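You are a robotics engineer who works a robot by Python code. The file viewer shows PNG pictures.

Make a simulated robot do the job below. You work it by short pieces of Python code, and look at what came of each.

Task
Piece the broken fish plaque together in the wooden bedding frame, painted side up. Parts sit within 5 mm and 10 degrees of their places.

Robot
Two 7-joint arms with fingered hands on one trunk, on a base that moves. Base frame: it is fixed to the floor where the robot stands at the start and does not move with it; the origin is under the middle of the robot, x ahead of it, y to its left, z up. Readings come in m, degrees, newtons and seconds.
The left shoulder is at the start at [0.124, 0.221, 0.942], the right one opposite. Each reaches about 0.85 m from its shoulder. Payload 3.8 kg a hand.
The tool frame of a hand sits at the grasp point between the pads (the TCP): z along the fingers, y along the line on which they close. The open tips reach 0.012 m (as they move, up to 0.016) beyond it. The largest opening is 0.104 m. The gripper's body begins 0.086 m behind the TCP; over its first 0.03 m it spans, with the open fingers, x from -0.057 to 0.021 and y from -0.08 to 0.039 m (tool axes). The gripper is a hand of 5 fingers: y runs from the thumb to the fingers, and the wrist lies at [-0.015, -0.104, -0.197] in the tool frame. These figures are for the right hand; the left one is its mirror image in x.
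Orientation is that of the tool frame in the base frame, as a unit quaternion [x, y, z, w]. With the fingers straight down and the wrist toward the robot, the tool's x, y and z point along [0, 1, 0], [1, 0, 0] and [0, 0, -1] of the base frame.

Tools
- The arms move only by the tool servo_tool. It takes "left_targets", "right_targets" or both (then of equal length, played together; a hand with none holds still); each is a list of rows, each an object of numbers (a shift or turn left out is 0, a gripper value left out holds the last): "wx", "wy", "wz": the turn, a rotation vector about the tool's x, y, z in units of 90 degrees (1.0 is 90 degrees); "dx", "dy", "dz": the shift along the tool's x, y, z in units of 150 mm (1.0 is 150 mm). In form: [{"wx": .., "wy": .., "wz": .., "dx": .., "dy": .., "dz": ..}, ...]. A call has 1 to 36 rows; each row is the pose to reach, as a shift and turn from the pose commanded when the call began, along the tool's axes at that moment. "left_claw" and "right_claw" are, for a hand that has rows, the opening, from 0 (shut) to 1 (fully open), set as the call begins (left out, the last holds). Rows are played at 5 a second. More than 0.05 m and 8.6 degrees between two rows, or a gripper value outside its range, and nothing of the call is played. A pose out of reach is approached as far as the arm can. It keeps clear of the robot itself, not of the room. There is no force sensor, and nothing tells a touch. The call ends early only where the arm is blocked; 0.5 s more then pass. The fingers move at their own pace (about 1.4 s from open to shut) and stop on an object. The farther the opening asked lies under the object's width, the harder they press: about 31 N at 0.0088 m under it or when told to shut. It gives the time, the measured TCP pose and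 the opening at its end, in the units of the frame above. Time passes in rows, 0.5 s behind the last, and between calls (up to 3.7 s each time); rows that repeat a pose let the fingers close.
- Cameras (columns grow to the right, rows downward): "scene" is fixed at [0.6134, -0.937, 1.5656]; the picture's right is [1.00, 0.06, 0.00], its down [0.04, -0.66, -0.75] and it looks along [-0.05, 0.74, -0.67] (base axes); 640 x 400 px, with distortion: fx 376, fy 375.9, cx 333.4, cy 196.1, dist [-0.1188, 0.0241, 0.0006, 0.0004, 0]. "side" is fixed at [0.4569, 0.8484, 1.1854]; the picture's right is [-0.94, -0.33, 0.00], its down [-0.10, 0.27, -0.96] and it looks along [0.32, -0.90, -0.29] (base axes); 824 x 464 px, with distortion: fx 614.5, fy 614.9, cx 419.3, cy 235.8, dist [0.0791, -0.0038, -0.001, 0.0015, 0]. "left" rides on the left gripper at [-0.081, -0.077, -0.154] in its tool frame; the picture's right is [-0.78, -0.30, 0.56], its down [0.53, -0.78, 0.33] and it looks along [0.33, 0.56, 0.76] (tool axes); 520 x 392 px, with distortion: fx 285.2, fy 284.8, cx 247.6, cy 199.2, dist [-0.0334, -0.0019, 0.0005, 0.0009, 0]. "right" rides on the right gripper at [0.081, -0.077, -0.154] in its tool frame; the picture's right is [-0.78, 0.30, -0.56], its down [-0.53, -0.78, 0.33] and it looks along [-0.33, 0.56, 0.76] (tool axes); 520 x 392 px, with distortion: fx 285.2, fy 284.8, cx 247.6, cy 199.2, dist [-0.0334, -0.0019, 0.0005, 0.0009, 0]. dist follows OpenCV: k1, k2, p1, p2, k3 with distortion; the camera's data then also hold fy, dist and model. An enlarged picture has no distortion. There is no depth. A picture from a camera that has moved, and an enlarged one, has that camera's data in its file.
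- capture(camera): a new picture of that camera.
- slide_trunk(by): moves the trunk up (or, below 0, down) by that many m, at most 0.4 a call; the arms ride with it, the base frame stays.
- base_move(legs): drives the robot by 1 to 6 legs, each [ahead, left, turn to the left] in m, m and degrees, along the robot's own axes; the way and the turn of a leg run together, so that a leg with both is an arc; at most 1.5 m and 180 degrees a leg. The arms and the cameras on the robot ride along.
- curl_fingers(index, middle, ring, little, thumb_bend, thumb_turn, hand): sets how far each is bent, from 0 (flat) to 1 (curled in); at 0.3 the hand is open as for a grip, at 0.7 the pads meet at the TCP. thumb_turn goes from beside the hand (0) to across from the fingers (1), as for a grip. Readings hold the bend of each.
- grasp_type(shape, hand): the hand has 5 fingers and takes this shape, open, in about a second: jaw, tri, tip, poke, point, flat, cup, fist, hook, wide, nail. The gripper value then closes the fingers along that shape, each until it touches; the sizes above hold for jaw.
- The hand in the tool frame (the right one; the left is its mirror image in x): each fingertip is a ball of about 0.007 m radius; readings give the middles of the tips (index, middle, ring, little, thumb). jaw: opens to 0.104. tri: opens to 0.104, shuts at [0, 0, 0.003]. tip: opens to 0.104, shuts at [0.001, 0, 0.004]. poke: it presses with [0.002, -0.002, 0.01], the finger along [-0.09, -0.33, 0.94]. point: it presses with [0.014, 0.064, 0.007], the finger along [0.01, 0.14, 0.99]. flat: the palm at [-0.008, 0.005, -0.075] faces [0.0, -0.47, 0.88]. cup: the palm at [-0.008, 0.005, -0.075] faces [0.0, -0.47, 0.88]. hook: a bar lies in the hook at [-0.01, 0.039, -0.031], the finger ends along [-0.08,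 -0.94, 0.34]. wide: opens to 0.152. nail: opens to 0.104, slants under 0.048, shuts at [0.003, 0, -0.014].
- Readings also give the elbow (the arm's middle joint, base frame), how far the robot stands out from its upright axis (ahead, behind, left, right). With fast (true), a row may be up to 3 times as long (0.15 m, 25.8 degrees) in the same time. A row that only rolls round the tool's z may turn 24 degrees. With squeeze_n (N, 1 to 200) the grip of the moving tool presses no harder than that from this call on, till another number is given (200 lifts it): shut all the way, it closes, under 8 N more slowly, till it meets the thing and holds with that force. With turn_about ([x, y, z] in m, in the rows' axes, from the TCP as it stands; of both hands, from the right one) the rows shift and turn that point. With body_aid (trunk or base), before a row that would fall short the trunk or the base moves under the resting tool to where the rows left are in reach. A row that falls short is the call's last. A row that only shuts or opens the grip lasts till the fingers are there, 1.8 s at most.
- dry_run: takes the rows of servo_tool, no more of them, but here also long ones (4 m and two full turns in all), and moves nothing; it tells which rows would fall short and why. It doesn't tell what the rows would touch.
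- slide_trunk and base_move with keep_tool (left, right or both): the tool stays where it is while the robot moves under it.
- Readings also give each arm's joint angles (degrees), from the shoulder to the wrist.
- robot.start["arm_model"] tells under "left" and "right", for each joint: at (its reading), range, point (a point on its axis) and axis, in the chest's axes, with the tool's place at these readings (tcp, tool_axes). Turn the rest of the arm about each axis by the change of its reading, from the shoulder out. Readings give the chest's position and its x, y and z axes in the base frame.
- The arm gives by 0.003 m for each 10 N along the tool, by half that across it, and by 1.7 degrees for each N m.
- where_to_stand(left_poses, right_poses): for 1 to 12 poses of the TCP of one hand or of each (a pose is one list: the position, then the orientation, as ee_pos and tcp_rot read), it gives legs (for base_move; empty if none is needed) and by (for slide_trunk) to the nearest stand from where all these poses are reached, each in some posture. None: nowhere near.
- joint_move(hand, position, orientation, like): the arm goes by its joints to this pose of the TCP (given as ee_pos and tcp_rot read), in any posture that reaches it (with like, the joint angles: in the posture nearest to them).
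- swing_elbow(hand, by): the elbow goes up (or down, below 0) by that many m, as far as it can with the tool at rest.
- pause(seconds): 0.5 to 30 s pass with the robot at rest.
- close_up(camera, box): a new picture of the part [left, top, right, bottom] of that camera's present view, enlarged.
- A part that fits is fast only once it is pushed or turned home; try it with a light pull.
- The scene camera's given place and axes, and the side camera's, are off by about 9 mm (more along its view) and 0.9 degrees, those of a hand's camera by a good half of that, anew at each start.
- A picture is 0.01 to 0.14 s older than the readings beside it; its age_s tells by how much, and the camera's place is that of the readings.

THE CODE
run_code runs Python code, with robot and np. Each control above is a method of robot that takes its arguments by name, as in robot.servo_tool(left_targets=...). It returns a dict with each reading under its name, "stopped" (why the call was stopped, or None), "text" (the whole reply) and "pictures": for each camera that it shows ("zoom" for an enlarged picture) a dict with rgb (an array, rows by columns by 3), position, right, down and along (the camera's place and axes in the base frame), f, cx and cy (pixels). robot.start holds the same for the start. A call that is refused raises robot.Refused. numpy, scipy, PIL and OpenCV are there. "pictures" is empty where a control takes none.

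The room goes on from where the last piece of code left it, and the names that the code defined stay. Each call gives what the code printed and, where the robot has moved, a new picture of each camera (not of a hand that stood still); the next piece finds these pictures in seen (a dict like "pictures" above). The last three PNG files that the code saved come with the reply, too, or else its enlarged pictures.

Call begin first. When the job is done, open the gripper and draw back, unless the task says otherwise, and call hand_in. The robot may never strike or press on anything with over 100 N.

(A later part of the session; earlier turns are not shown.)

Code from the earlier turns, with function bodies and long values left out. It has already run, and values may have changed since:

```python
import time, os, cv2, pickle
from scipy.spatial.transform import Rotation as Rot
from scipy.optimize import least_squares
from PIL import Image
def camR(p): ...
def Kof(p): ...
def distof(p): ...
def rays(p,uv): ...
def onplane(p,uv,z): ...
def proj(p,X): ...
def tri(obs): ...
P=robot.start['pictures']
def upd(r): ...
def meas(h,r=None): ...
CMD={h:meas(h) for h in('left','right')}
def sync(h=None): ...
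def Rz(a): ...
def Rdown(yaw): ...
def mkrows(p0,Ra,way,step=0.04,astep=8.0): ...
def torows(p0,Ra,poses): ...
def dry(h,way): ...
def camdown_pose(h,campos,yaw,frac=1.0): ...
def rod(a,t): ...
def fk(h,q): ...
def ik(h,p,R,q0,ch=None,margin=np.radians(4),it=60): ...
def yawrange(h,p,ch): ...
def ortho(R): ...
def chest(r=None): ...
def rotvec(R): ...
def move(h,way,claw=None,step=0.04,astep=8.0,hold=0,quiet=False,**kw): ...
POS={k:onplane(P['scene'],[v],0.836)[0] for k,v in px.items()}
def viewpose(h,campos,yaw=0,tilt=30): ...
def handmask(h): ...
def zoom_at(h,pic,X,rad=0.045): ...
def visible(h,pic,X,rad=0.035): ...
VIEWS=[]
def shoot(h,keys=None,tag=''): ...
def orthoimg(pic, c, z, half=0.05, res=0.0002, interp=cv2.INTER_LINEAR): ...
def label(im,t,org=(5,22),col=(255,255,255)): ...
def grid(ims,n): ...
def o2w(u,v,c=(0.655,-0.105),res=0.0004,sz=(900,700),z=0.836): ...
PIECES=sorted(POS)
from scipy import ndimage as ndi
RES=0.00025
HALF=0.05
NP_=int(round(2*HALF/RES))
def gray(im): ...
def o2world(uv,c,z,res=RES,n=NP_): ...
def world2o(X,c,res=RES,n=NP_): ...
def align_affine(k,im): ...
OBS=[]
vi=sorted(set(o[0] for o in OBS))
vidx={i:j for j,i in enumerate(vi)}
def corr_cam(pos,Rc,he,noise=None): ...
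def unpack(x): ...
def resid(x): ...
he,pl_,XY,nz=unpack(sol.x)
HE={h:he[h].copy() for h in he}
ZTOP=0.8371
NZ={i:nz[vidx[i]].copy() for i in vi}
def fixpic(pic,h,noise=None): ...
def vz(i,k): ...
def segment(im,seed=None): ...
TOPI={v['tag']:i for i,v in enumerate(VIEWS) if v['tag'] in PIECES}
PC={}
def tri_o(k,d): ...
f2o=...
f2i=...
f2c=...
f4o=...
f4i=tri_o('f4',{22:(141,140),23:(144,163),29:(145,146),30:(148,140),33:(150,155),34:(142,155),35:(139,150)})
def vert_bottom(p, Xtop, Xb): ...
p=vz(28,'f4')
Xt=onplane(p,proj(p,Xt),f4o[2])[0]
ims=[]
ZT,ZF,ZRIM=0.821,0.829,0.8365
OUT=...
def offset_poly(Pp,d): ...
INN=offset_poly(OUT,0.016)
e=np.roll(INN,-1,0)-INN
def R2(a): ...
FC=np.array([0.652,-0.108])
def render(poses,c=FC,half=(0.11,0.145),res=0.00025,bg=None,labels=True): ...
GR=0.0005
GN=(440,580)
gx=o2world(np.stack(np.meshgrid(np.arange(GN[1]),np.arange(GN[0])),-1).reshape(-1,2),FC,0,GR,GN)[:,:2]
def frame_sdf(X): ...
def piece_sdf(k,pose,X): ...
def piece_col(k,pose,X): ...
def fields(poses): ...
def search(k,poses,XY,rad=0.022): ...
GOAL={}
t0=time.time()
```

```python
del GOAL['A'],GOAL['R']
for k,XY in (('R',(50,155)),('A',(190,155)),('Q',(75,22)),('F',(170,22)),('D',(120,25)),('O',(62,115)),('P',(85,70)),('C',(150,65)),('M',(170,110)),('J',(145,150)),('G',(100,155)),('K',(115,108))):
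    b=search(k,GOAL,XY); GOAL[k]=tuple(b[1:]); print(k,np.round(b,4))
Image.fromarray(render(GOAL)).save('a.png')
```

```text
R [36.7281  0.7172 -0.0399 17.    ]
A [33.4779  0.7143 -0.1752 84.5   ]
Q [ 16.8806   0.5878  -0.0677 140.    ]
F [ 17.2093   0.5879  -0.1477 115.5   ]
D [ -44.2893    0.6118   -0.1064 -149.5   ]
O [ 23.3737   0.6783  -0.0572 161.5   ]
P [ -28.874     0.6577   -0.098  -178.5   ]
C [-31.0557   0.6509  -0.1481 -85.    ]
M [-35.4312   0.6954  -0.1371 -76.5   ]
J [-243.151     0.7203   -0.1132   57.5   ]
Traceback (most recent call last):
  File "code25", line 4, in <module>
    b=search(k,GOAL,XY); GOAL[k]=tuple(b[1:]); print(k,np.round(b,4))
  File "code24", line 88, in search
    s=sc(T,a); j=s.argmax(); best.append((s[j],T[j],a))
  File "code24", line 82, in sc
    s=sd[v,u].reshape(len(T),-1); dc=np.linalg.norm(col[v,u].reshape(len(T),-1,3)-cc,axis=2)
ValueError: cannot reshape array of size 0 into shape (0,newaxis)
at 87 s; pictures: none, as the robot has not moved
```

```python
for k in 'QFDOPCMJGK': GOAL.pop(k,None)
for XY,cands in (((75,22),'QFD'),((170,22),'QFD'),((120,25),'QFD'),((62,115),'O'),((85,70),'PCK'),((150,65),'PCKM'),((170,110),'MKG'),((145,150),'JG'),((100,155),'JG'),((115,108),'KMCP')):
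    res=[(search(k,GOAL,XY),k) for k in cands if k not in GOAL]
    res.sort(key=lambda b:-b[0][0]); print([(k,round(b[0],1)) for b,k in res])
    GOAL[res[0][1]]=tuple(res[0][0][1:])
Image.fromarray(render(GOAL)).save('a.png')
```

```text
[('F', np.float64(21.9)), ('D', np.float64(21.3)), ('Q', np.float64(16.9))]
[('Q', np.float64(23.1)), ('D', np.float64(22.6))]
[('D', np.float64(18.7))]
[('O', np.float64(23.4))]
[('P', np.float64(24.8)), ('C', np.float64(10.1)), ('K', np.float64(6.2))]
[('C', np.float64(21.2)), ('M', np.float64(10.9)), ('K', np.float64(6.3))]
[('M', np.float64(26.1)), ('G', np.float64(-2.7)), ('K', np.float64(-12.3))]
[('G', np.float64(36.5)), ('J', np.float64(14.4))]
[('J', np.float64(19.0))]
[('K', np.float64(28.0))]
at 87 s; pictures: a.png
```

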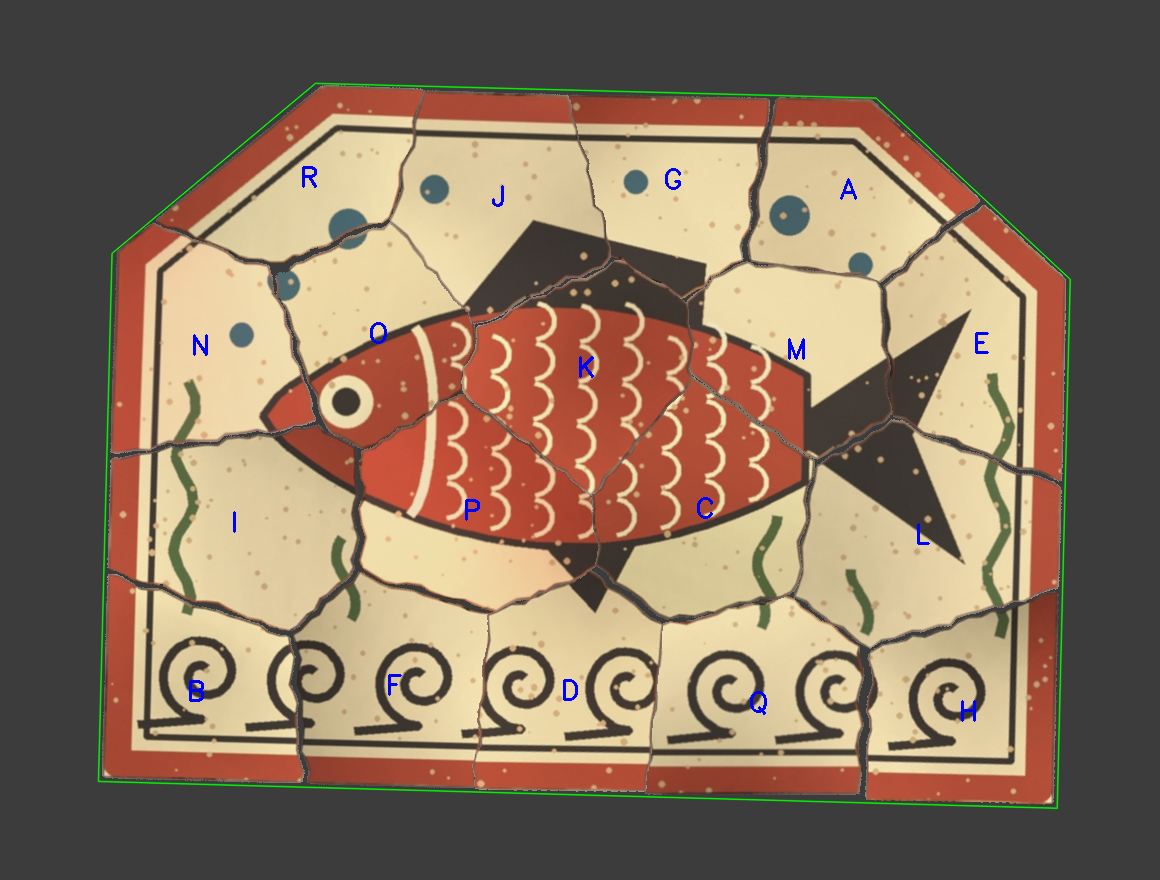

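```python
def Cw(k,p): return PC[k]['C']@R2(p[2]).T+np.array(p[:2])
def pairs(G,th=0.003):
    L=[]
    for k in PIECES:
        W=Cw(k,G[k]); best=frame_sdf(W); who=np.array(['#']*len(W))
        for j in PIECES:
            if j==k or np.hypot(G[k][0]-G[j][0],G[k][1]-G[j][1])>0.085: continue
            s=piece_sdf(j,G[j],W); w=s<best; best[w]=s[w]; who[w]=j
        for j in set(who):
            idx=np.nonzero((who==j)&(best<th))[0]
            if len(idx)>16: L.append((k,str(j),idx[::2]))
    return L
for it in range(2):
    L=pairs(GOAL)
    def res2(x):
        G={k:(x[3*i]/1000,x[3*i+1]/1000,x[3*i+2]) for i,k in enumerate(PIECES)}; out=[]
        for k,j,idx in L:
            W=PC[k]['C'][idx]@R2(G[k][2]).T+np.array(G[k][:2])
            out.append(frame_sdf(W)*1000-x[-1] if j=='#' else piece_sdf(j,G[j],W)*1000-x[-2])
        return np.concatenate(out)
    x0=np.r_[np.array([[GOAL[k][0]*1000,GOAL[k][1]*1000,GOAL[k][2]] for k in PIECES]).ravel(),0.7,1.0]
    s2=least_squares(res2,x0,loss='soft_l1',f_scale=0.3,diff_step=None,jac=lambda x:np.array([(res2(x+np.eye(len(x))[i]*0.02)-res2(x-np.eye(len(x))[i]*0.02))/0.04 for i in range(len(x))]).T,max_nfev=10)
    GOAL={k:(s2.x[3*i]/1000,s2.x[3*i+1]/1000,s2.x[3*i+2]) for i,k in enumerate(PIECES)}
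    print(s2.x[-2:],np.std(res2(s2.x)))
for k in PIECES: print(k,np.round(GOAL[k],4),PC[k]['c'][:2])
Image.fromarray(render(GOAL,res=0.0002,half=(0.1,0.13))).save('a.png')
pickle.dump((PC,GOAL,INN,OUT,HE),open('puzzle.pkl','wb'))
z=robot.close_up(camera='side',box=[410,350,550,430])
Image.fromarray(z['pictures']['zoom']['rgb']).save('b.png')
```

```text
[0.4098 1.0776] 0.24900955768213404
[0.4186 1.0504] 0.2111950905225246
A [ 0.7136 -0.1756 83.9006] [ 0.5912 -0.307 ]
B [   0.5888   -0.012  -148.7505] [ 0.5663 -0.3932]
C [   0.6337   -0.1387 -124.026 ] [ 0.5749 -0.5471]
D [ 0.5889 -0.1058 -7.476 ] [ 0.6746 -0.4109]
E [  0.6755  -0.2083 139.1733] [ 0.6944 -0.5146]
F [  0.5904  -0.0612 115.6902] [ 0.8059 -0.2142]
G [ 0.7167 -0.1323 20.5179] [ 0.7877 -0.3412]
H [ 0.584  -0.2047  7.4234] [ 0.7954 -0.4325]
I [  0.6307  -0.0228 -13.2139] [ 0.7913 -0.5274]
J [  0.7127  -0.0878 -29.6928] [0.5906 0.1159]
K [   0.6698   -0.1085 -180.7844] [0.5715 0.2204]
L [ 0.6279 -0.1938 18.3146] [0.6035 0.3039]
M [   0.6733   -0.1617 -109.027 ] [0.7084 0.1049]
N [ 0.6744 -0.0126 31.6022] [0.6989 0.1941]
O [  0.6787  -0.056  160.6794] [0.7111 0.3085]
P [  0.6337  -0.0798 -55.4004] [0.7959 0.1088]
Q [  0.5855  -0.1536 140.0077] [0.7909 0.2062]
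R [ 0.7166 -0.0392 17.7555] [0.8064 0.3058]
at 87 s; pictures: a.png, b.png
```

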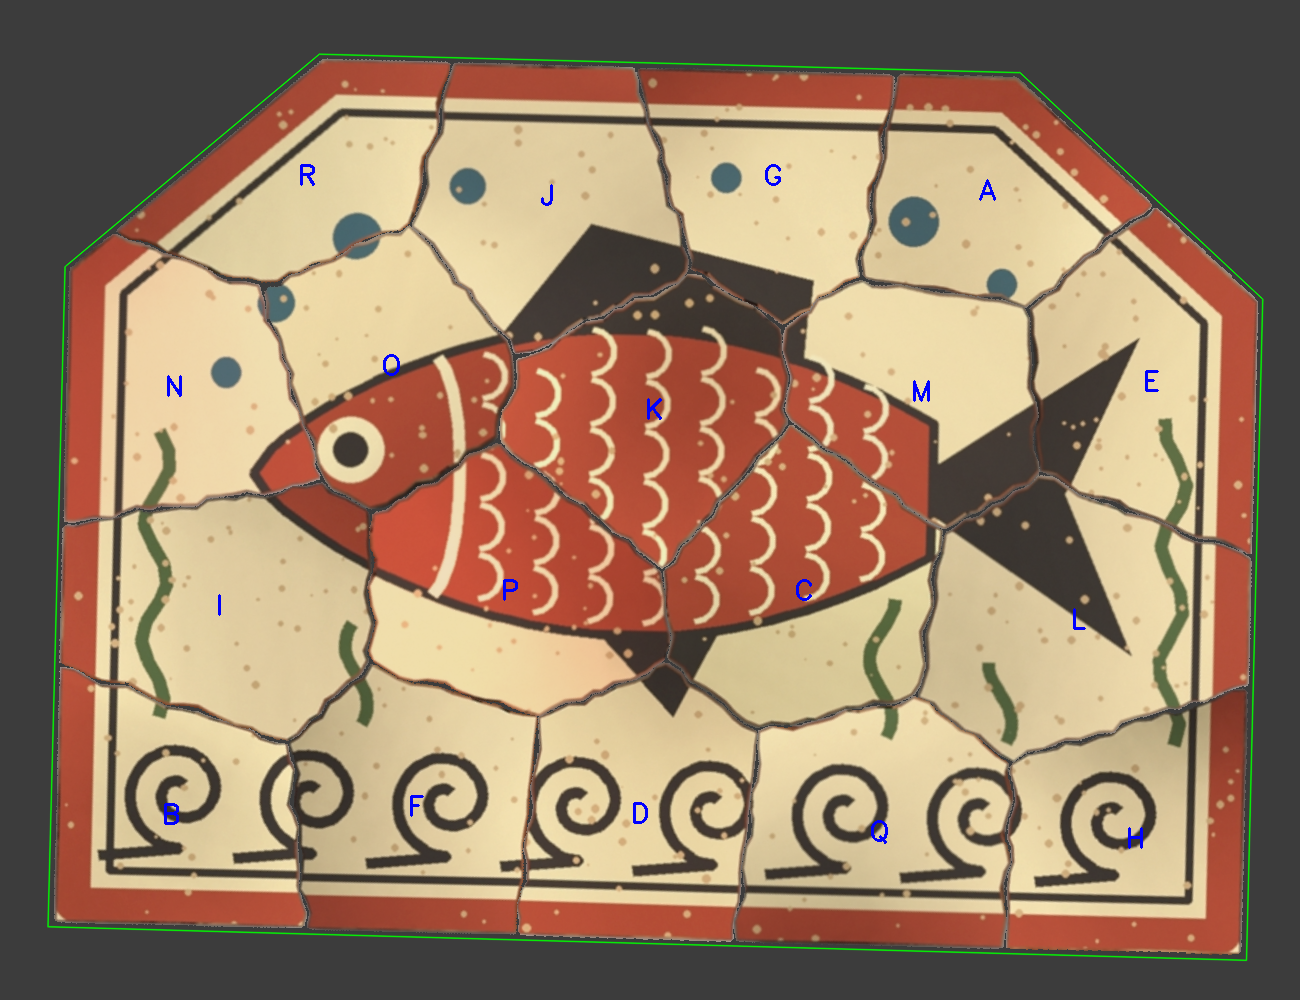

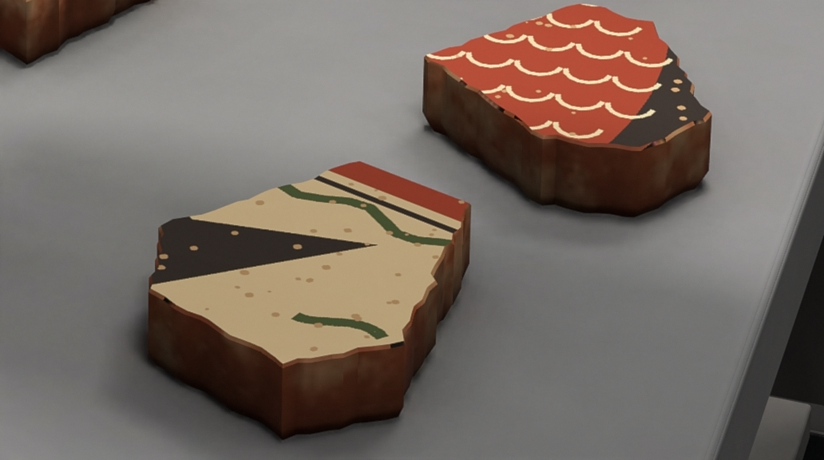

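```python
TAB={}
ims=[]
for shape in ('tri','tip'):
    r=upd(robot.grasp_type(shape=shape,hand='left')); TAB[shape]=[]
    print(shape,r['left_bend'],r['left_gripper_width'])
    for c in (1.0,0.8,0.7,0.6,0.5,0.4,0.3):
        r=move('left',[CMD['left']],claw=c,hold=3,quiet=True)
        T=np.array(r['left_fingertips']); TAB[shape].append((c,r['left_gripper_width'],T,r['left_bend']))
        print(c,r['left_gripper_width'],np.round(T*1000,1).tolist(),r['left_bend'])
        if c==0.5:
            uv=proj(P['side'],CMD['left'][0])[0]
            ims.append(robot.close_up(camera='side',box=[int(uv[0]-130),int(uv[1]-110),int(uv[0]+130),int(uv[1]+40)])['pictures']['zoom']['rgb'])
            Image.fromarray(robot.capture(camera='left')['pictures']['left']['rgb']).save(shape+'.png')
Image.fromarray(np.hstack(ims)).save('a.png')
```

```text
tri [0.31, 0.3, 0.93, 0.92, 0.3, 0.97] 0.1024
1.0 0.1024 [[-7.7, 58.9, 3.0], [8.9, 59.2, 4.2], [24.7, -7.3, -55.2], [38.1, -9.2, -61.7], [-0.9, -60.5, 2.0]] [0.31, 0.3, 0.95, 0.96, 0.3, 0.97]
0.8 0.0819 [[-9.3, 48.1, 3.8], [9.6, 48.9, 4.2], [25.0, -6.6, -55.4], [38.1, -9.2, -61.7], [0.0, -49.4, 3.7]] [0.38, 0.38, 0.95, 0.96, 0.38, 0.98]
0.7 0.0726 [[-9.2, 44.0, 3.0], [9.1, 43.5, 3.9], [25.0, -6.6, -55.4], [38.1, -9.2, -61.7], [0.1, -44.3, 2.9]] [0.42, 0.42, 0.95, 0.96, 0.42, 0.99]
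0.6 0.0629 [[-8.8, 38.9, 4.2], [8.7, 38.0, 4.3], [25.0, -6.6, -55.4], [38.1, -9.2, -61.7], [0.2, -39.0, 3.2]] [0.46, 0.46, 0.95, 0.96, 0.46, 0.99]
0.5 0.0516 [[-8.4, 32.7, 3.6], [9.1, 33.4, 3.7], [25.0, -6.6, -55.4], [38.1, -9.2, -61.7], [0.1, -33.0, 2.7]] [0.5, 0.5, 0.95, 0.96, 0.51, 1.0]
0.4 0.0421 [[-9.3, 27.2, 4.3], [9.0, 27.3, 3.0], [25.2, -6.3, -55.3], [36.6, -8.6, -61.7], [0.3, -28.3, 3.0]] [0.54, 0.54, 0.95, 0.96, 0.54, 1.0]
0.3 0.03 [[-8.9, 23.3, 3.2], [8.8, 22.1, 3.7], [25.2, -6.3, -55.3], [37.2, -8.1, -61.5], [-0.1, -23.1, 3.4]] [0.58, 0.58, 0.95, 0.96, 0.59, 1.0]
tip [0.32, 0.9, 0.95, 0.96, 0.33, 0.98] 0.092
1.0 0.0919 [[-1.4, 58.1, 2.6], [9.1, -4.3, -47.1], [24.7, -7.3, -55.9], [37.2, -8.1, -61.5], [-0.5, -59.0, 1.9]] [0.31, 0.93, 0.95, 0.96, 0.33, 0.97]
0.8 0.0829 [[-0.3, 49.5, 4.9], [9.1, -4.3, -47.1], [24.7, -7.3, -55.9], [35.4, -8.2, -62.3], [0.3, -49.4, 3.4]] [0.37, 0.93, 0.95, 0.96, 0.39, 0.98]
0.7 0.0733 [[0.4, 42.7, 4.7], [9.1, -4.3, -47.1], [24.7, -7.3, -55.9], [35.4, -8.2, -62.3], [0.1, -43.4, 3.4]] [0.42, 0.93, 0.95, 0.96, 0.42, 1.0]
0.6 0.0628 [[0.0, 37.6, 4.2], [9.1, -4.3, -47.1], [24.7, -7.3, -55.9], [35.4, -8.2, -62.3], [-0.8, -37.9, 3.0]] [0.46, 0.93, 0.95, 0.96, 0.46, 1.0]
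0.5 0.0512 [[-0.8, 32.8, 4.2], [9.1, -4.3, -47.1], [24.7, -7.3, -55.9], [35.4, -8.2, -62.3], [0.1, -34.3, 2.9]] [0.5, 0.93, 0.95, 0.96, 0.51, 1.0]
0.4 0.0382 [[-0.6, 26.9, 3.7], [9.1, -4.3, -47.1], [24.3, -6.7, -55.2], [35.4, -8.2, -62.3], [1.4, -29.1, 3.2]] [0.54, 0.93, 0.95, 0.96, 0.55, 1.0]
0.3 0.0334 [[-0.2, 23.7, 3.4], [8.7, -3.0, -46.8], [24.3, -6.7, -55.2], [37.3, -8.4, -62.4], [-0.2, -23.0, 3.0]] [0.58, 0.93, 0.95, 0.96, 0.57, 1.0]
at 107 s; pictures: scene, left, side, tri.png, tip.png, a.png
```

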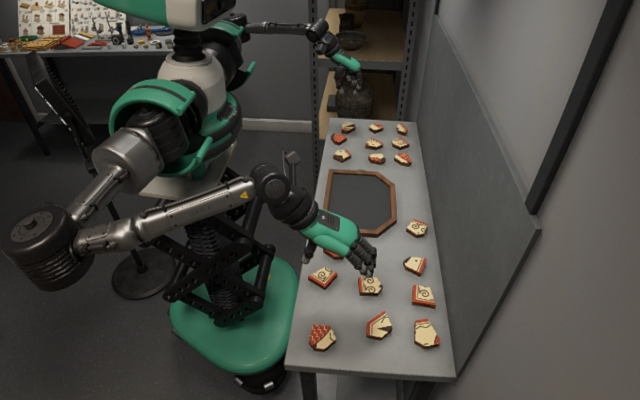

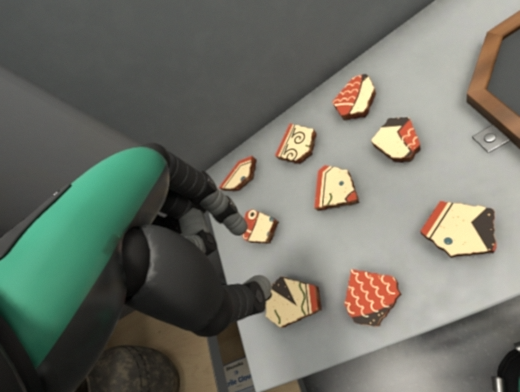

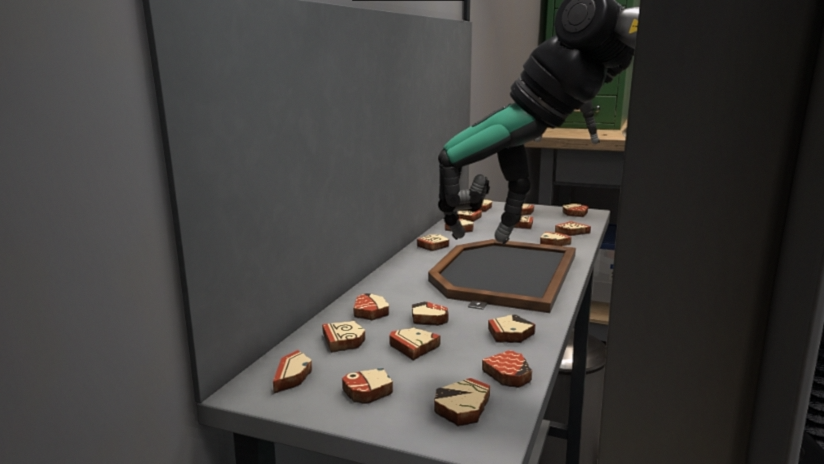

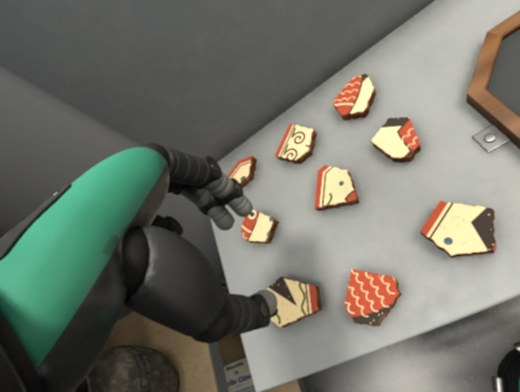

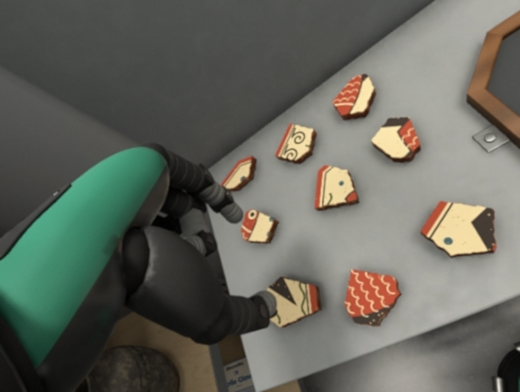

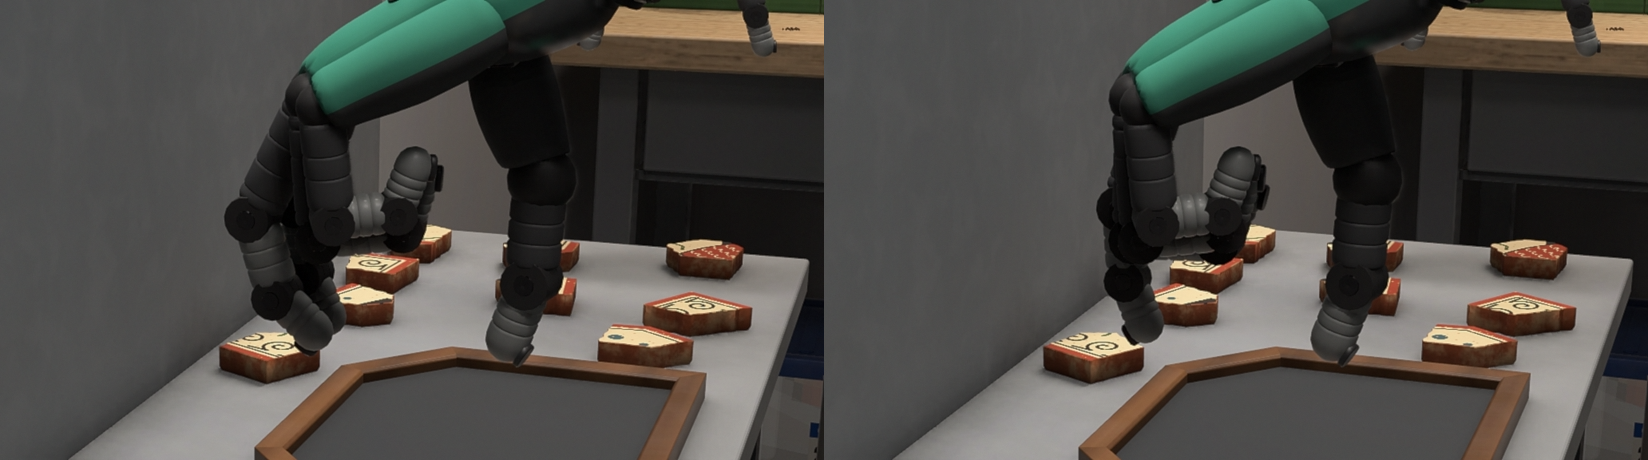

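```python
r=upd(robot.grasp_type(shape='tri',hand='left')); r=upd(robot.grasp_type(shape='tri',hand='right'))
ims=[]
for k in 'IHFPR':
    i=TOPI[k]; p=fixpic(VIEWS[i]['pic'],VIEWS[i]['h'],NZ.get(i)); c=np.array([0.83,PC[k]['c'][1]])
    im=orthoimg(p,c,ZT,(0.07,0.05),0.0004)
    for x in (0.84,0.85,0.86,0.87,0.88):
        v=int(round(world2o(np.array([[x,c[1]]]),c,0.0004,im.shape[:2])[0,1])); cv2.line(im,(0,v),(30,v),(0,255,0),1); cv2.putText(im,str(x),(32,v+4),0,0.4,(0,255,0),1)
    ims.append(label(im,k))
Image.fromarray(np.hstack(ims)).save('a.png')
FIXZ={'scene':{},'side':{}}
for cam in FIXZ:
    for k in POS:
        FIXZ[cam][k]=zoom_at(cam,P[cam],PC[k]['c'] if k in PC else POS[k])
Image.fromarray(grid([orthoimg(FIXZ['scene'][k],PC[k]['c'],ZTOP,0.06,0.0005) for k in PIECES],6)).save('b.png')
Image.fromarray(grid([orthoimg(FIXZ['side'][k],PC[k]['c'],ZTOP,0.06,0.0005) for k in PIECES],6)).save('c.png')
```

```text
at 123 s; pictures: scene, left, side, a.png, b.png, c.png
```

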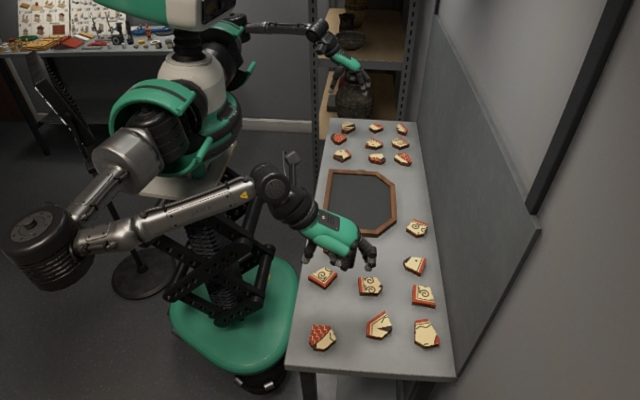

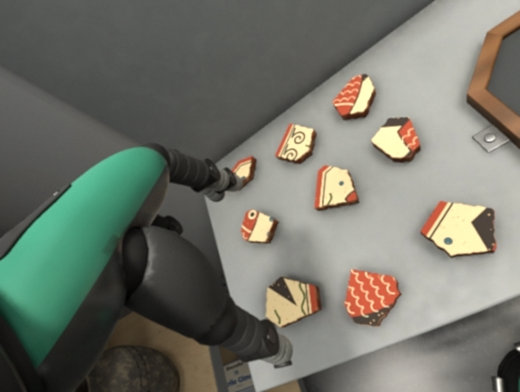

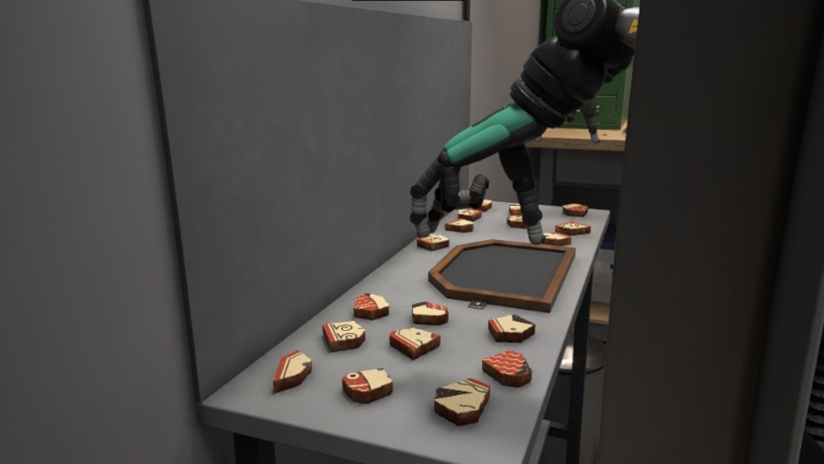

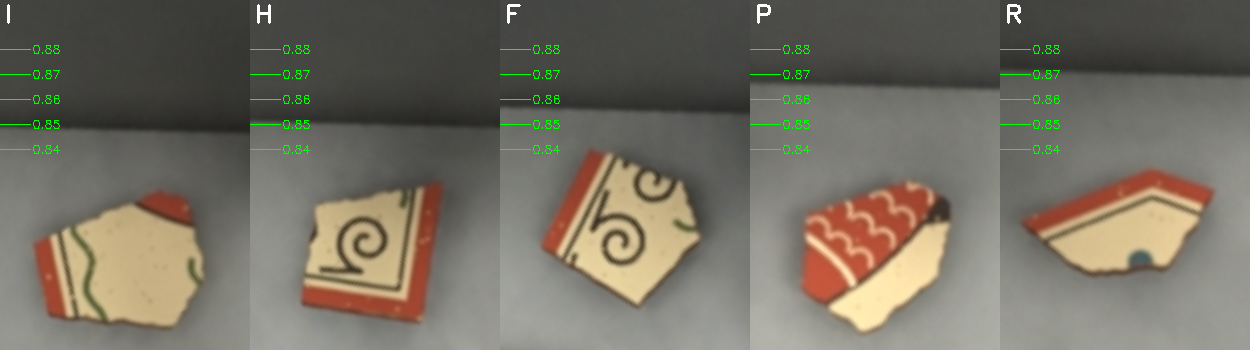

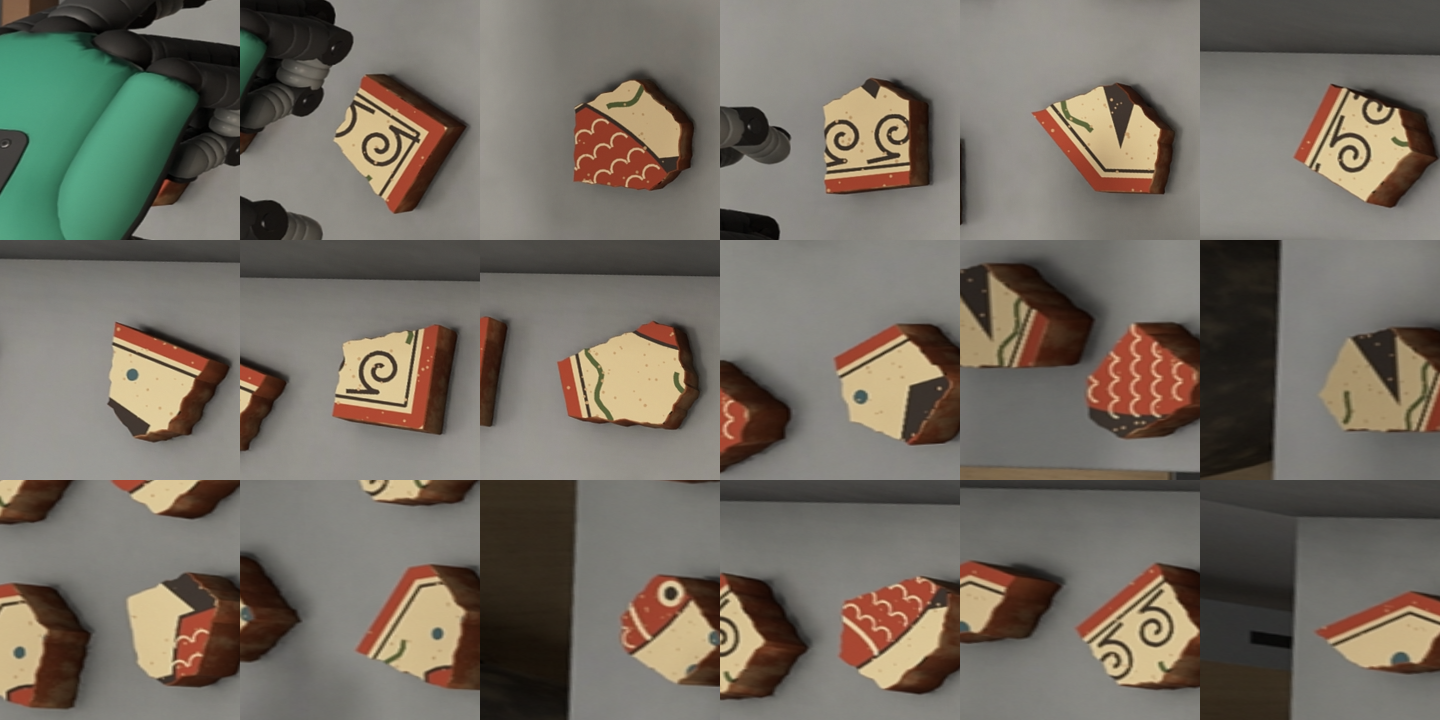

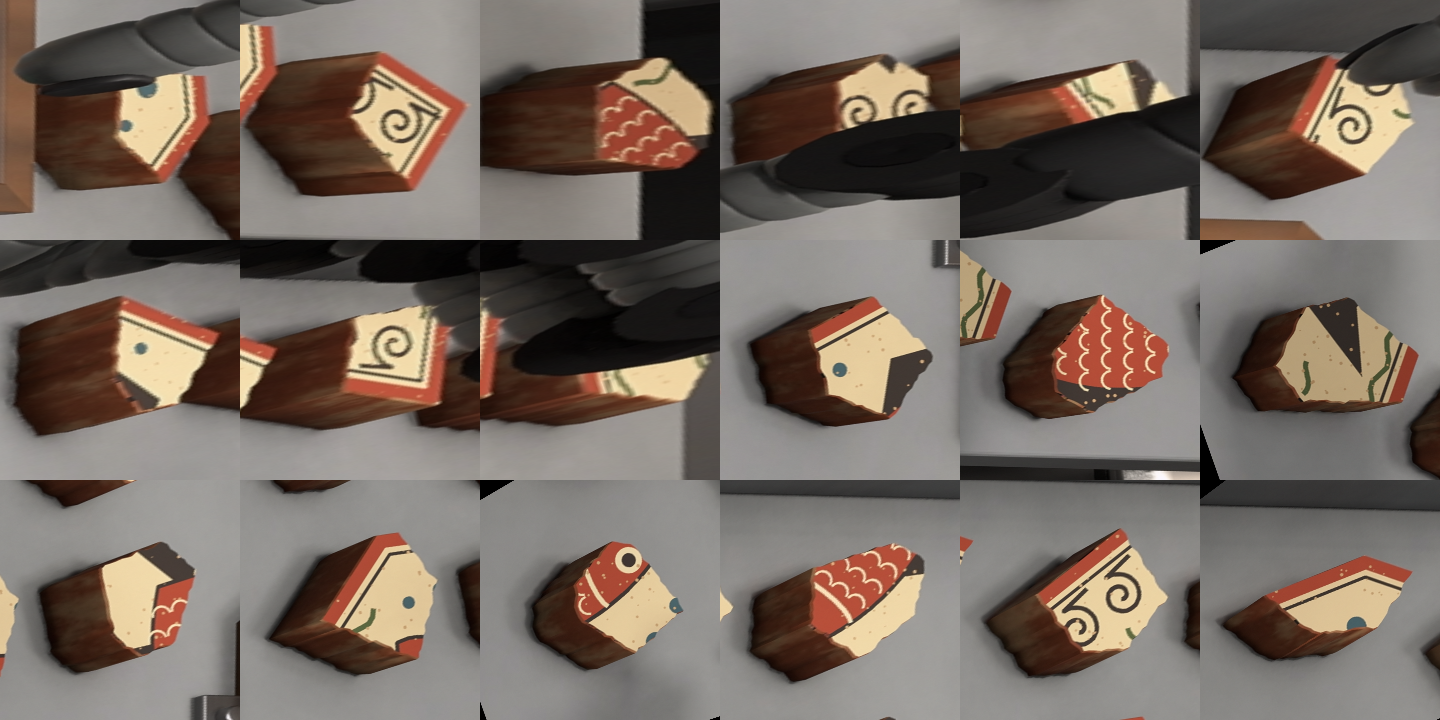

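```python
lib=r'''
TN=320
def tgray(im): f=im.astype(np.float32); return 0.5*f[...,0]+0.5*f[...,1]
A_T=np.array([[0,-RES,RES*(TN-1)/2],[-RES,0,RES*(TN-1)/2],[0,0,1.]])   # template px -> local xy
def prep_tpl(k):
    d=PC[k]; o=(NP_-TN)//2
    d['tg']=tgray(d['im'][o:-o,o:-o]); d['tm']=d['m'][o:-o,o:-o]; d['tc']=d['im'][o:-o,o:-o]
    d['tme']=ndi.binary_erosion(d['tm'],iterations=3).astype(np.float32)
def warp_to(pic,pose,n=TN,rgb=False):
    t,R=pose; A=np.array([[0,-RES,RES*(n-1)/2],[-RES,0,RES*(n-1)/2],[0,0,1.]])
    Hn=camR(pic).T@np.c_[R[:,0],R[:,1],t-pic['position']]@A
    src=pic['rgb'] if rgb else tgray(pic['rgb'])
    H=Kof(pic)@Hn
    if pic.get('dist') is None:
        I=cv2.warpPerspective(src,H,(n,n),flags=cv2.INTER_LINEAR|cv2.WARP_INVERSE_MAP)
        V=cv2.warpPerspective(np.ones(src.shape[:2],np.float32),H,(n,n),flags=cv2.INTER_LINEAR|cv2.WARP_INVERSE_MAP)>0.999
    else:
        vv,uu=np.mgrid[0:n,0:n]; L=np.stack([uu,vv,np.ones_like(uu)],-1).reshape(-1,3)@A.T
        uv=proj(pic,L[:,:1]*R[:,0]+L[:,1:2]*R[:,1]+t).astype(np.float32).reshape(n,n,2)
        I=cv2.remap(src,uv[...,0],uv[...,1],cv2.INTER_LINEAR); V=(uv[...,0]>1)&(uv[...,1]>1)&(uv[...,0]<src.shape[1]-2)&(uv[...,1]<src.shape[0]-2)
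    c=np.array([n/2,n/2,1]); f=lambda x:(H@x)[:2]/(H@x)[2]
    J=np.c_[f(c+[1,0,0])-f(c),f(c+[0,1,0])-f(c)]
    return I,V,Hn,J
def nblur(I,M,s):
    return cv2.GaussianBlur(I*M,(0,0),s)/(cv2.GaussianBlur(M,(0,0),s)+1e-6)
def patches(k,pic,pose,sig,thr=0.9):
    d=PC[k]; I,V,Hn,J=warp_to(pic,pose)
    Ji=np.linalg.inv(J); Cb=0.8**2*Ji@Ji.T+0.05*np.eye(2); rr=int(min(25,np.ceil(3*np.sqrt(np.linalg.eigvalsh(Cb)[1]))))
    g=np.stack(np.meshgrid(np.arange(-rr,rr+1),np.arange(-rr,rr+1)),-1); ker=np.exp(-0.5*np.einsum('ijk,kl,ijl->ij',g,np.linalg.inv(Cb),g)).astype(np.float32); ker/=ker.sum()
    T=cv2.filter2D(d['tg'],-1,ker); M=((cv2.filter2D(d['tme'],-1,ker)>0.93)&V).astype(np.float32)
    if M.sum()<300: return None
    T=nblur(T,M,sig); I=nblur(I,M,sig); Ty,Tx=np.gradient(T)
    Mb=cv2.erode(M,np.ones((3,3)))>0
    hs=20; out=[]; neff=4*np.pi*(sig**2+np.sqrt(np.linalg.det(Cb)))
    yy,xx=np.mgrid[-hs:hs,-hs:hs]/hs
    for v in range(hs,TN-hs+1,hs):
        for u in range(hs,TN-hs+1,hs):
            sl=(slice(v-hs,v+hs),slice(u-hs,u+hs)); m=Mb[sl]
            if m.sum()<500: continue
            t=T[sl][m]
            if t.std()<2.0: continue
            i=I[sl][m]; tx,ty=Tx[sl][m],Ty[sl][m]
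            A=np.c_[t,np.ones(len(t)),tx,ty,t*xx[m],t*yy[m]].astype(float)
            AtA=A.T@A+np.diag([0,0,1e-2,1e-2,1,1])
            c=np.linalg.solve(AtA,A.T@i); e=i-A@c
            if c[0]<0.2 or c[0]>3: continue
            q=1-e.var()/(c[0]**2*t.var()+e.var())
            if q<thr: continue
            dd=-c[2:4]/c[0]
            Cv=np.linalg.inv(AtA)[2:4,2:4]*(e.var()+0.3)/c[0]**2*neff+0.3**2*np.eye(2)+0.1**2*Ji@Ji.T
            W=np.linalg.inv(Cv)
            if dd@W@dd/np.linalg.eigvalsh(W)[1]>(2.5*sig+2)**2: continue
            w,U=np.linalg.eigh(Cv)
            if w[1]>9: dd=U[:,0]*(U[:,0]@dd); w[1]=1e6
            if w[0]>9: continue
            gw=tx*tx+ty*ty; cen=np.array([u+hs*(xx[m]*gw).sum()/gw.sum(),v+hs*(yy[m]*gw).sum()/gw.sum()])
            Sq=(U/np.sqrt(w)).T@np.linalg.inv(A_T[:2,:2])
            out.append(((A_T@np.r_[cen,1])[:2],Hn@np.r_[cen+dd,1],Sq))
    if len(out)<3: return None
    return tuple(np.array(x) for x in zip(*out))
def coarse(k,pic,pose,rng=0.012,angs=range(-10,11,2)):
    d=PC[k]; pad=int(rng/RES/4)*4; n=TN+2*pad; best=(-1,pose)
    def feat(im):
        f=cv2.resize(im,None,fx=0.25,fy=0.25,interpolation=cv2.INTER_AREA).astype(np.float32)
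        return f
    T=feat(d['tc']); M=cv2.resize(ndi.binary_erosion(d['tm'],iterations=2).astype(np.float32),None,fx=0.25,fy=0.25,interpolation=cv2.INTER_AREA)>0.9
    M=M.astype(np.float32); ls=lambda f:np.dstack([np.sqrt(f[...,0]+f[...,1]),40*(f[...,0]-f[...,1])/(f.sum(2)+20),40*(f[...,1]-f[...,2])/(f.sum(2)+20)]).astype(np.float32)
    T=ls(T)
    for a in angs:
        p=(pose[0],pose[1]@Rz(a)); I=ls(feat(warp_to(pic,p,n,True)[0]))
        r=cv2.matchTemplate(I,T,cv2.TM_CCOEFF_NORMED,mask=np.dstack([M]*3)); r[~np.isfinite(r)]=-1; r[r>1.001]=-1
        _,mx,_,loc=cv2.minMaxLoc(r)
        if mx>best[0]: best=(mx,(p[0]+p[1]@np.array([-(loc[1]*4-pad)*RES,-(loc[0]*4-pad)*RES,0]),p[1]))
    return best
def frame_edges(pic,OUTP=None,rng=0.003):
    OUTP=OUT if OUTP is None else OUTP
    f=pic['rgb'].astype(np.float32); c0=OUTP.mean(0); out=[]; cp=pic['position']
    ss=np.linspace(-rng-0.002,rng+0.002,61); Hh,Ww=f.shape[:2]
    for i in range(6):
        a,b=OUTP[i],OUTP[(i+1)%6]; L=np.linalg.norm(b-a); t=(b-a)/L; n=np.array([-t[1],t[0]])
        if n@(c0-a)>0: n=-n
        off=n@(cp[:2]-a); z=ZT if off>0 else ZRIM
        if -0.005<off<0.04: continue
        for s in np.arange(0.005,L-0.004,0.005):
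            X=(a+t*s)[None,None]+ss[None,:,None]*n+np.linspace(-0.002,0.002,7)[:,None,None]*t
            X3=np.c_[X.reshape(-1,2),np.full(X.size//2,z)]
            cc=(X3[[0,-1]]-cp)@camR(pic)
            if (cc[:,2]<0.03).any() or (np.abs(cc[:,:2]/cc[:,2:])>1.15).any(): continue
            uv=proj(pic,X3).astype(np.float32).reshape(7,-1,2)
            if uv.min()<1 or uv[...,0].max()>Ww-2 or uv[...,1].max()>Hh-2: continue
            pr=cv2.remap(f,uv[...,0],uv[...,1],cv2.INTER_LINEAR).mean(0)
            ch=(pr[:,0]-pr[:,2])/(pr[:,0]+pr[:,2]+6)
            if not(ch[:3].min()>0.13 and np.abs(ch[-5:]).max()<0.07 and pr[-5:,2].min()>45 and pr[:3,0].max()<215): continue
            B=pr[:,2]; gB=np.gradient(ndi.gaussian_filter1d(B,1.0)); j=gB[8:-8].argmax()+8
            ppm=np.linalg.norm(uv[3,-1]-uv[3,0])/(ss[-1]-ss[0])/1000
            w=int(np.clip(round(2.0/ppm/((ss[1]-ss[0])*1000)),3,12)); lo,hi=max(0,j-w),min(60,j+w)
            if B[hi]-B[lo]<15 or ch[lo]<0.1 or ch[min(60,hi+2)]>0.09: continue
            gg=np.clip(gB[lo:hi+1]-0.3*gB[j],0,None); s0=(gg*ss[lo:hi+1]).sum()/gg.sum()
            Xo=np.r_[a+t*s+n*s0,z]
            out.append((i,z,camR(pic).T@(Xo-cp),1/np.hypot(0.00025,0.0004/ppm)))
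    if not out: return None
    return tuple(np.array(x) for x in zip(*out))
def edge_res(cam,E,OUTP=None):
    OUTP=OUT if OUTP is None else OUTP
    i,z,ray,w=E; p,R=cam; d=ray@R.T; X=p+d*((z-p[2])/d[:,2])[:,None]
    a=OUTP[i]; t=OUTP[(i+1)%6]-a; t/=np.linalg.norm(t,axis=1,keepdims=True)
    return ((X[:,0]-a[:,0])*-t[:,1]+(X[:,1]-a[:,1])*t[:,0])*w
def patch_res(cam,pose,O):
    loc,ray,Sq=O; p,R=cam; t,Rp=pose
    d=ray@R.T@Rp; o=Rp.T@(p-t); X=o[:2]+d[:,:2]*(-o[2]/d[:,2])[:,None]
    return np.einsum('nij,nj->ni',Sq,X-loc).ravel()
def setcam(pic,cam):
    q=dict(pic); p,R=cam; q['position']=p; q['right'],q['down'],q['along']=R[:,0],R[:,1],R[:,2]; return q
def getcam(pic): return np.array(pic['position']),ortho(camR(pic))
def dpose(pose,x): return pose[0]+x[:3],Rot.from_rotvec(x[3:6]).as_matrix()@pose[1]
'''
exec(lib); open('lib_vision.py','w').write(lib)
for k in PIECES: prep_tpl(k)
POSE={k:(PC[k]['c'].copy(),np.eye(3)) for k in PIECES}
# refine the frame outline from the adjusted hand views
t0=time.time(); EE=[]
for i in NZ:
    for k in VIEWS[i]['zoom']:
        if k[0]=='f':
            p=vz(i,k); E=frame_edges(p)
            if E is not None: EE.append((getcam(p),E,i))
print(len(EE),sum(len(e[1][0]) for e in EE),time.time()-t0)
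s3=least_squares(lambda x:np.concatenate([edge_res(c,E,OUT+x.reshape(6,2)/1000) for c,E,i in EE]+[x/2]),np.zeros(12),loss='soft_l1')
print(s3.x.reshape(6,2), np.std(s3.fun))
for c,E,i in EE:
    rr=edge_res(c,E,OUT+s3.x.reshape(6,2)/1000)/E[3]*1000
    print(i,[(int(e),'T' if E[1][E[0]==e][0]==ZT else 'R',int((E[0]==e).sum()),round(float(np.median(rr[E[0]==e])),2)) for e in set(E[0])],end='; ')
```

```text
43 850 2.934519052505493
[[-0.1607  0.6857]
 [-0.0932  0.6626]
 [ 0.2506  0.173 ]
 [-0.0195 -0.0981]
 [-0.1545 -0.5304]
 [-0.277  -0.128 ]] 1.0968455444735625
19 [(0, 'R', 14, 0.0), (1, 'R', 12, -0.12)]; 19 [(1, 'R', 12, -0.12), (2, 'R', 12, -0.23)]; 19 [(2, 'R', 8, -0.27), (3, 'R', 10, -0.39)]; 19 [(4, 'R', 14, -0.31), (5, 'R', 13, 0.13)]; 21 [(2, 'R', 7, -0.11), (3, 'R', 10, -0.22)]; 21 [(3, 'R', 9, -0.15), (4, 'R', 5, -0.17)]; 21 [(4, 'R', 14, -0.04), (5, 'R', 13, -0.01)]; 24 [(0, 'R', 10, 0.18), (1, 'R', 11, 0.35)]; 24 [(1, 'R', 10, 0.44), (2, 'R', 10, 0.4)]; 24 [(2, 'R', 8, 0.69), (3, 'R', 9, 0.33)]; 25 [(0, 'R', 13, 0.24), (5, 'R', 14, -0.02)]; 25 [(0, 'R', 11, 0.34), (1, 'R', 10, 0.42)]; 25 [(1, 'R', 10, 0.45), (2, 'R', 8, 0.29)]; 25 [(2, 'R', 11, 0.43), (3, 'R', 12, 0.11)]; 25 [(3, 'R', 13, 0.11)]; 26 [(2, 'R', 9, -0.24), (3, 'R', 10, -0.16)]; 26 [(3, 'R', 9, -0.11), (4, 'R', 10, -0.05)]; 26 [(4, 'R', 10, 0.1), (5, 'R', 16, -0.02)]; 28 [(1, 'R', 8, 0.2), (2, 'R', 15, -0.25)]; 28 [(2, 'R', 11, -0.08)]; 28 [(2, 'R', 1, -0.0), (4, 'T', 11, -0.41)]; 31 [(0, 'R', 3, -0.15), (5, 'R', 12, -0.15)]; 31 [(0, 'R', 7, -0.12), (1, 'R', 9, 0.17)]; 31 [(1, 'R', 10, 0.19), (2, 'R', 9, 0.37)]; 33 [(0, 'R', 9, -0.08), (1, 'R', 9, -0.37)]; 33 [(1, 'R', 11, -0.36), (2, 'R', 11, -0.35)]; 33 [(2, 'R', 8, -0.09), (3, 'R', 10, -0.02)]; 33 [(3, 'R', 10, 0.04), (4, 'R', 11, 0.1)]; 34 [(1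, 'R', 9, -0.33), (2, 'R', 8, -0.12)]; 34 [(2, 'R', 10, -0.04), (3, 'R', 9, 0.11)]; 34 [(3, 'R', 10, 0.13), (4, 'R', 11, 0.18)]; 35 [(1, 'R', 8, -0.64)]; 35 [(1, 'R', 9, -0.63), (2, 'R', 11, -0.43)]; 35 [(2, 'R', 8, -0.24), (3, 'R', 10, -0.02)]; 35 [(3, 'R', 11, -0.03), (4, 'R', 11, 0.22)]; 35 [(4, 'R', 10, 0.3), (5, 'R', 17, -0.07)]; 36 [(0, 'R', 10, 0.08), (5, 'R', 13, 0.15)]; 36 [(0, 'R', 10, 0.05), (1, 'R', 11, 0.13)]; 36 [(1, 'R', 10, 0.13), (2, 'R', 10, 0.13)]; 38 [(0, 'T', 10, -0.53)]; 38 [(0, 'T', 12, -0.48), (1, 'R', 15, -0.11)]; 38 [(1, 'R', 12, -0.05), (2, 'R', 11, 0.4)]; 38 [(2, 'R', 16, 0.55), (3, 'R', 6, 0.67)];
at 123 s; pictures: none, as the robot has not moved
```

```python
lib2=r'''
def gn(x0,blocks,iters=4,c=2.5,eps=1e-6):
    # x0: dict name->vector ; blocks: (fun, names, robust)
    names=list(x0); off={}; n=0
    for k in names: off[k]=n; n+=len(x0[k])
    x={k:np.array(v,float) for k,v in x0.items()}
    for it in range(iters):
        H=np.zeros((n,n)); g=np.zeros(n)
        for f,ks,rob in blocks:
            a=[x[k] for k in ks]; r=f(*a); J=[]; idx=[]
            for j,k in enumerate(ks):
                for m in range(len(a[j])):
                    b=list(a); b[j]=a[j].copy(); b[j][m]+=eps; J.append((f(*b)-r)/eps); idx.append(off[k]+m)
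            J=np.array(J).T
            if rob:
                s=max(c,1.5*np.median(np.abs(r))/0.67) if it<iters-1 else c
                w=1/(1+(r/s)**2)
            else: w=np.ones(len(r))
            H[np.ix_(idx,idx)]+=J.T@(J*w[:,None]); g[idx]+=J.T@(w*r)
        dx=-np.linalg.solve(H+1e-3*np.eye(n),g)
        for k in names: x[k]=x[k]+dx[off[k]:off[k]+len(x[k])]
    C=np.linalg.inv(H+1e-3*np.eye(n)); sd={k:np.sqrt(np.diag(C)[off[k]:off[k]+len(x[k])]) for k in names}
    return x,sd
def rv2m(v):
    a=np.linalg.norm(v)
    return np.eye(3) if a<1e-12 else rod(v/a,a)
def dpose(pose,x): return pose[0]+x[:3],rv2m(x[3:6])@pose[1]
def corr_cam(pos,Rc,he,noise=None):
    p=pos+Rc@he[:3]; R=Rc@rv2m(he[3:6])
    if noise is not None: p=p+noise[:3]; R=rv2m(noise[3:])@R
    return p,R
'''
exec(lib2); open('lib_gn.py','w').write(lib2)
t0=time.time()
# first guess for the fixed cameras from coarse matches
FIXC={}
for cam in ('scene','side'):
    c0=getcam(P[cam]); Xs=[];Ds=[]
    for k in PIECES:
        mx,ps=coarse(k,FIXZ[cam][k],POSE[k],rng=0.04,angs=[0])
        if mx>0.85: Xs.append(POSE[k][0]); dd=c0[1].T@(ps[0]-c0[0]); Ds.append(dd[:2]/dd[2])
    Xs=np.array(Xs);Ds=np.array(Ds)
    def f(x):
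        p,R=dpose(c0,x); cc=(Xs-p)@R; return np.r_[((cc[:,:2]/cc[:,2:]-Ds)/0.0005).ravel(),x/0.02]
    s=least_squares(f,np.zeros(6),loss='soft_l1',x_scale=1e-3); FIXC[cam]=dpose(c0,s.x); print(cam,len(Xs),s.x,np.std(s.fun))
PO=[]; EO=[]
for i,v in enumerate(VIEWS):
    for k in v['zoom']:
        p=vz(i,k)
        if k in PC:
            O=patches(k,p,POSE[k],1.5)
            if O is not None and len(O[0])>6: PO.append((i,k,O))
        else:
            E=frame_edges(p)
            if E is not None: EO.append((i,E))
for cam in FIXC:
    for k in POS:
        p=setcam(FIXZ[cam][k],FIXC[cam])
        if k in PC:
            O=patches(k,p,POSE[k],2.5)
            if O is not None and len(O[0])>6: PO.append((cam,k,O))
        else:
            E=frame_edges(p)
            if E is not None: EO.append((cam,E))
print(len(PO),len(EO),time.time()-t0)
def bundle():
    x0={'right':HE['right'],'left':HE['left'],'z':[ZTOP],'out':np.zeros(12),'zr':np.zeros(2),'scene':np.zeros(6),'side':np.zeros(6)}
    B=[]
    raw={i:getcam(v['pic']) for i,v in enumerate(VIEWS)}
    for i in raw: x0[i]=NZ.get(i,np.zeros(6)); B.append((lambda n:n/np.array([0.0007]*3+[0.0012]*3),[i],False))
    for k in PIECES: x0[k]=np.zeros(3)
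    pp=lambda k,a,z:(np.r_[POSE[k][0][:2]+a[:2],z[0]],rv2m(np.array([0,0,a[2]]))@POSE[k][1])
    def Ez(E,zr): return (E[0],E[1]+np.where(E[1]==ZT,zr[0],zr[1]),E[2],E[3])
    for i,k,O in PO:
        if i in FIXC: B.append((lambda n,a,z,i=i,k=k,O=O:patch_res(dpose(FIXC[i],n),pp(k,a,z),O),[i,k,'z'],True))
        else: B.append((lambda h,n,a,z,i=i,k=k,O=O:patch_res(corr_cam(*raw[i],h,n),pp(k,a,z),O),[VIEWS[i]['h'],i,k,'z'],True))
    for i,E in EO:
        if i in FIXC: B.append((lambda n,o,zr,i=i,E=E:edge_res(dpose(FIXC[i],n),Ez(E,zr),OUT+o.reshape(6,2)),[i,'out','zr'],True))
        else: B.append((lambda h,n,o,zr,i=i,E=E:edge_res(corr_cam(*raw[i],h,n),Ez(E,zr),OUT+o.reshape(6,2)),[VIEWS[i]['h'],i,'out','zr'],True))
    x,sd=gn(x0,B,iters=4)
    rs={}
    for f,ks,rob in B:
        if rob: rs.setdefault((str(ks[0]),'out' in ks),[]).append(f(*[x[k] for k in ks]))
    print({k:(len(np.concatenate(v)),round(float(np.sqrt(np.mean(np.concatenate(v)**2))),2)) for k,v in rs.items()})
    return x,sd,pp
x,sd,pp=bundle()
for k in ('right','left','z','out','zr','scene','side'): print(k,x[k]*1000,sd[k]*1000)
print(np.array([x[k] for k in PIECES]).T*1000)
print(np.array([x[i] for i in range(len(VIEWS))]).std(0)*1000,time.time()-t0)
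```

```text
scene 16 [ 0.0024  0.0024 -0.0113  0.0177 -0.0071 -0.0051] 0.5891554440808584
side 13 [-0.0017  0.0085 -0.0016  0.0022 -0.0037  0.0005] 0.5509730080678475
164 75 23.95187020301819
{('right', False): (9130, 0.35), ('left', False): (11022, 0.35), ('scene', False): (2562, 0.85), ('side', False): (2312, 0.63), ('right', True): (640, 0.27), ('left', True): (652, 0.34), ('scene', True): (324, 1.21), ('side', True): (285, 0.18)}
right [-1.3556 -1.0046  1.1089 -2.5466  6.6926 -6.9948] [0.3649 0.2695 0.4809 0.3769 0.3265 0.5375]
left [ 1.0074 -0.0988  1.8024 -0.0698  5.6571  4.8996] [0.3389 0.2676 0.4859 0.3635 0.3036 0.531 ]
z [836.2295] [0.5254]
out [-1.0041 -0.1747 -0.8846 -0.1604 -0.6895 -0.442  -0.5383 -0.2224 -0.459  -0.608  -0.123  -0.4828] [0.241  0.2394 0.2428 0.2346 0.2328 0.2424 0.2375 0.2434 0.2504 0.2339 0.2474 0.2411]
zr [-0.6768 -0.3447] [0.5258 0.5256]
scene [-0.147  -0.7213 -0.3501 -0.2929 -0.6868  1.3749] [0.4925 0.2348 0.5289 0.0378 0.0526 0.5108]
side [-2.9337  0.5773  0.1129  0.556  -1.0513  1.5118] [0.5345 0.2554 0.5262 0.0168 0.0226 0.5109]
[[-0.092  -0.127  -0.1809 -0.1084 -0.108  -0.1349 -0.0958 -0.0479 -0.2894 -0.9513 -0.9333 -0.9409 -0.9293 -0.9399 -0.9253 -0.9968 -0.9768 -0.9818]
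 [-0.3738 -0.4205 -0.4668 -0.4078 -0.4448 -0.3417 -0.4209 -0.4588 -0.5845 -0.5814 -0.4759 -0.541  -0.5122 -0.5573 -0.5492 -0.5638 -0.5613 -0.5611]
 [ 0.0566 -0.058   0.2814  0.138   0.2337  0.5029 -0.0785 -0.0972 -0.2809  0.0198 -0.3341 -0.0992 -0.2566 -0.3659 -0.2266  0.0355 -0.0274 -0.13  ]]
[0.587  0.6661 0.5361 0.7882 0.8625 0.8845] 26.582305908203125
at 123 s; pictures: none, as the robot has not moved
```

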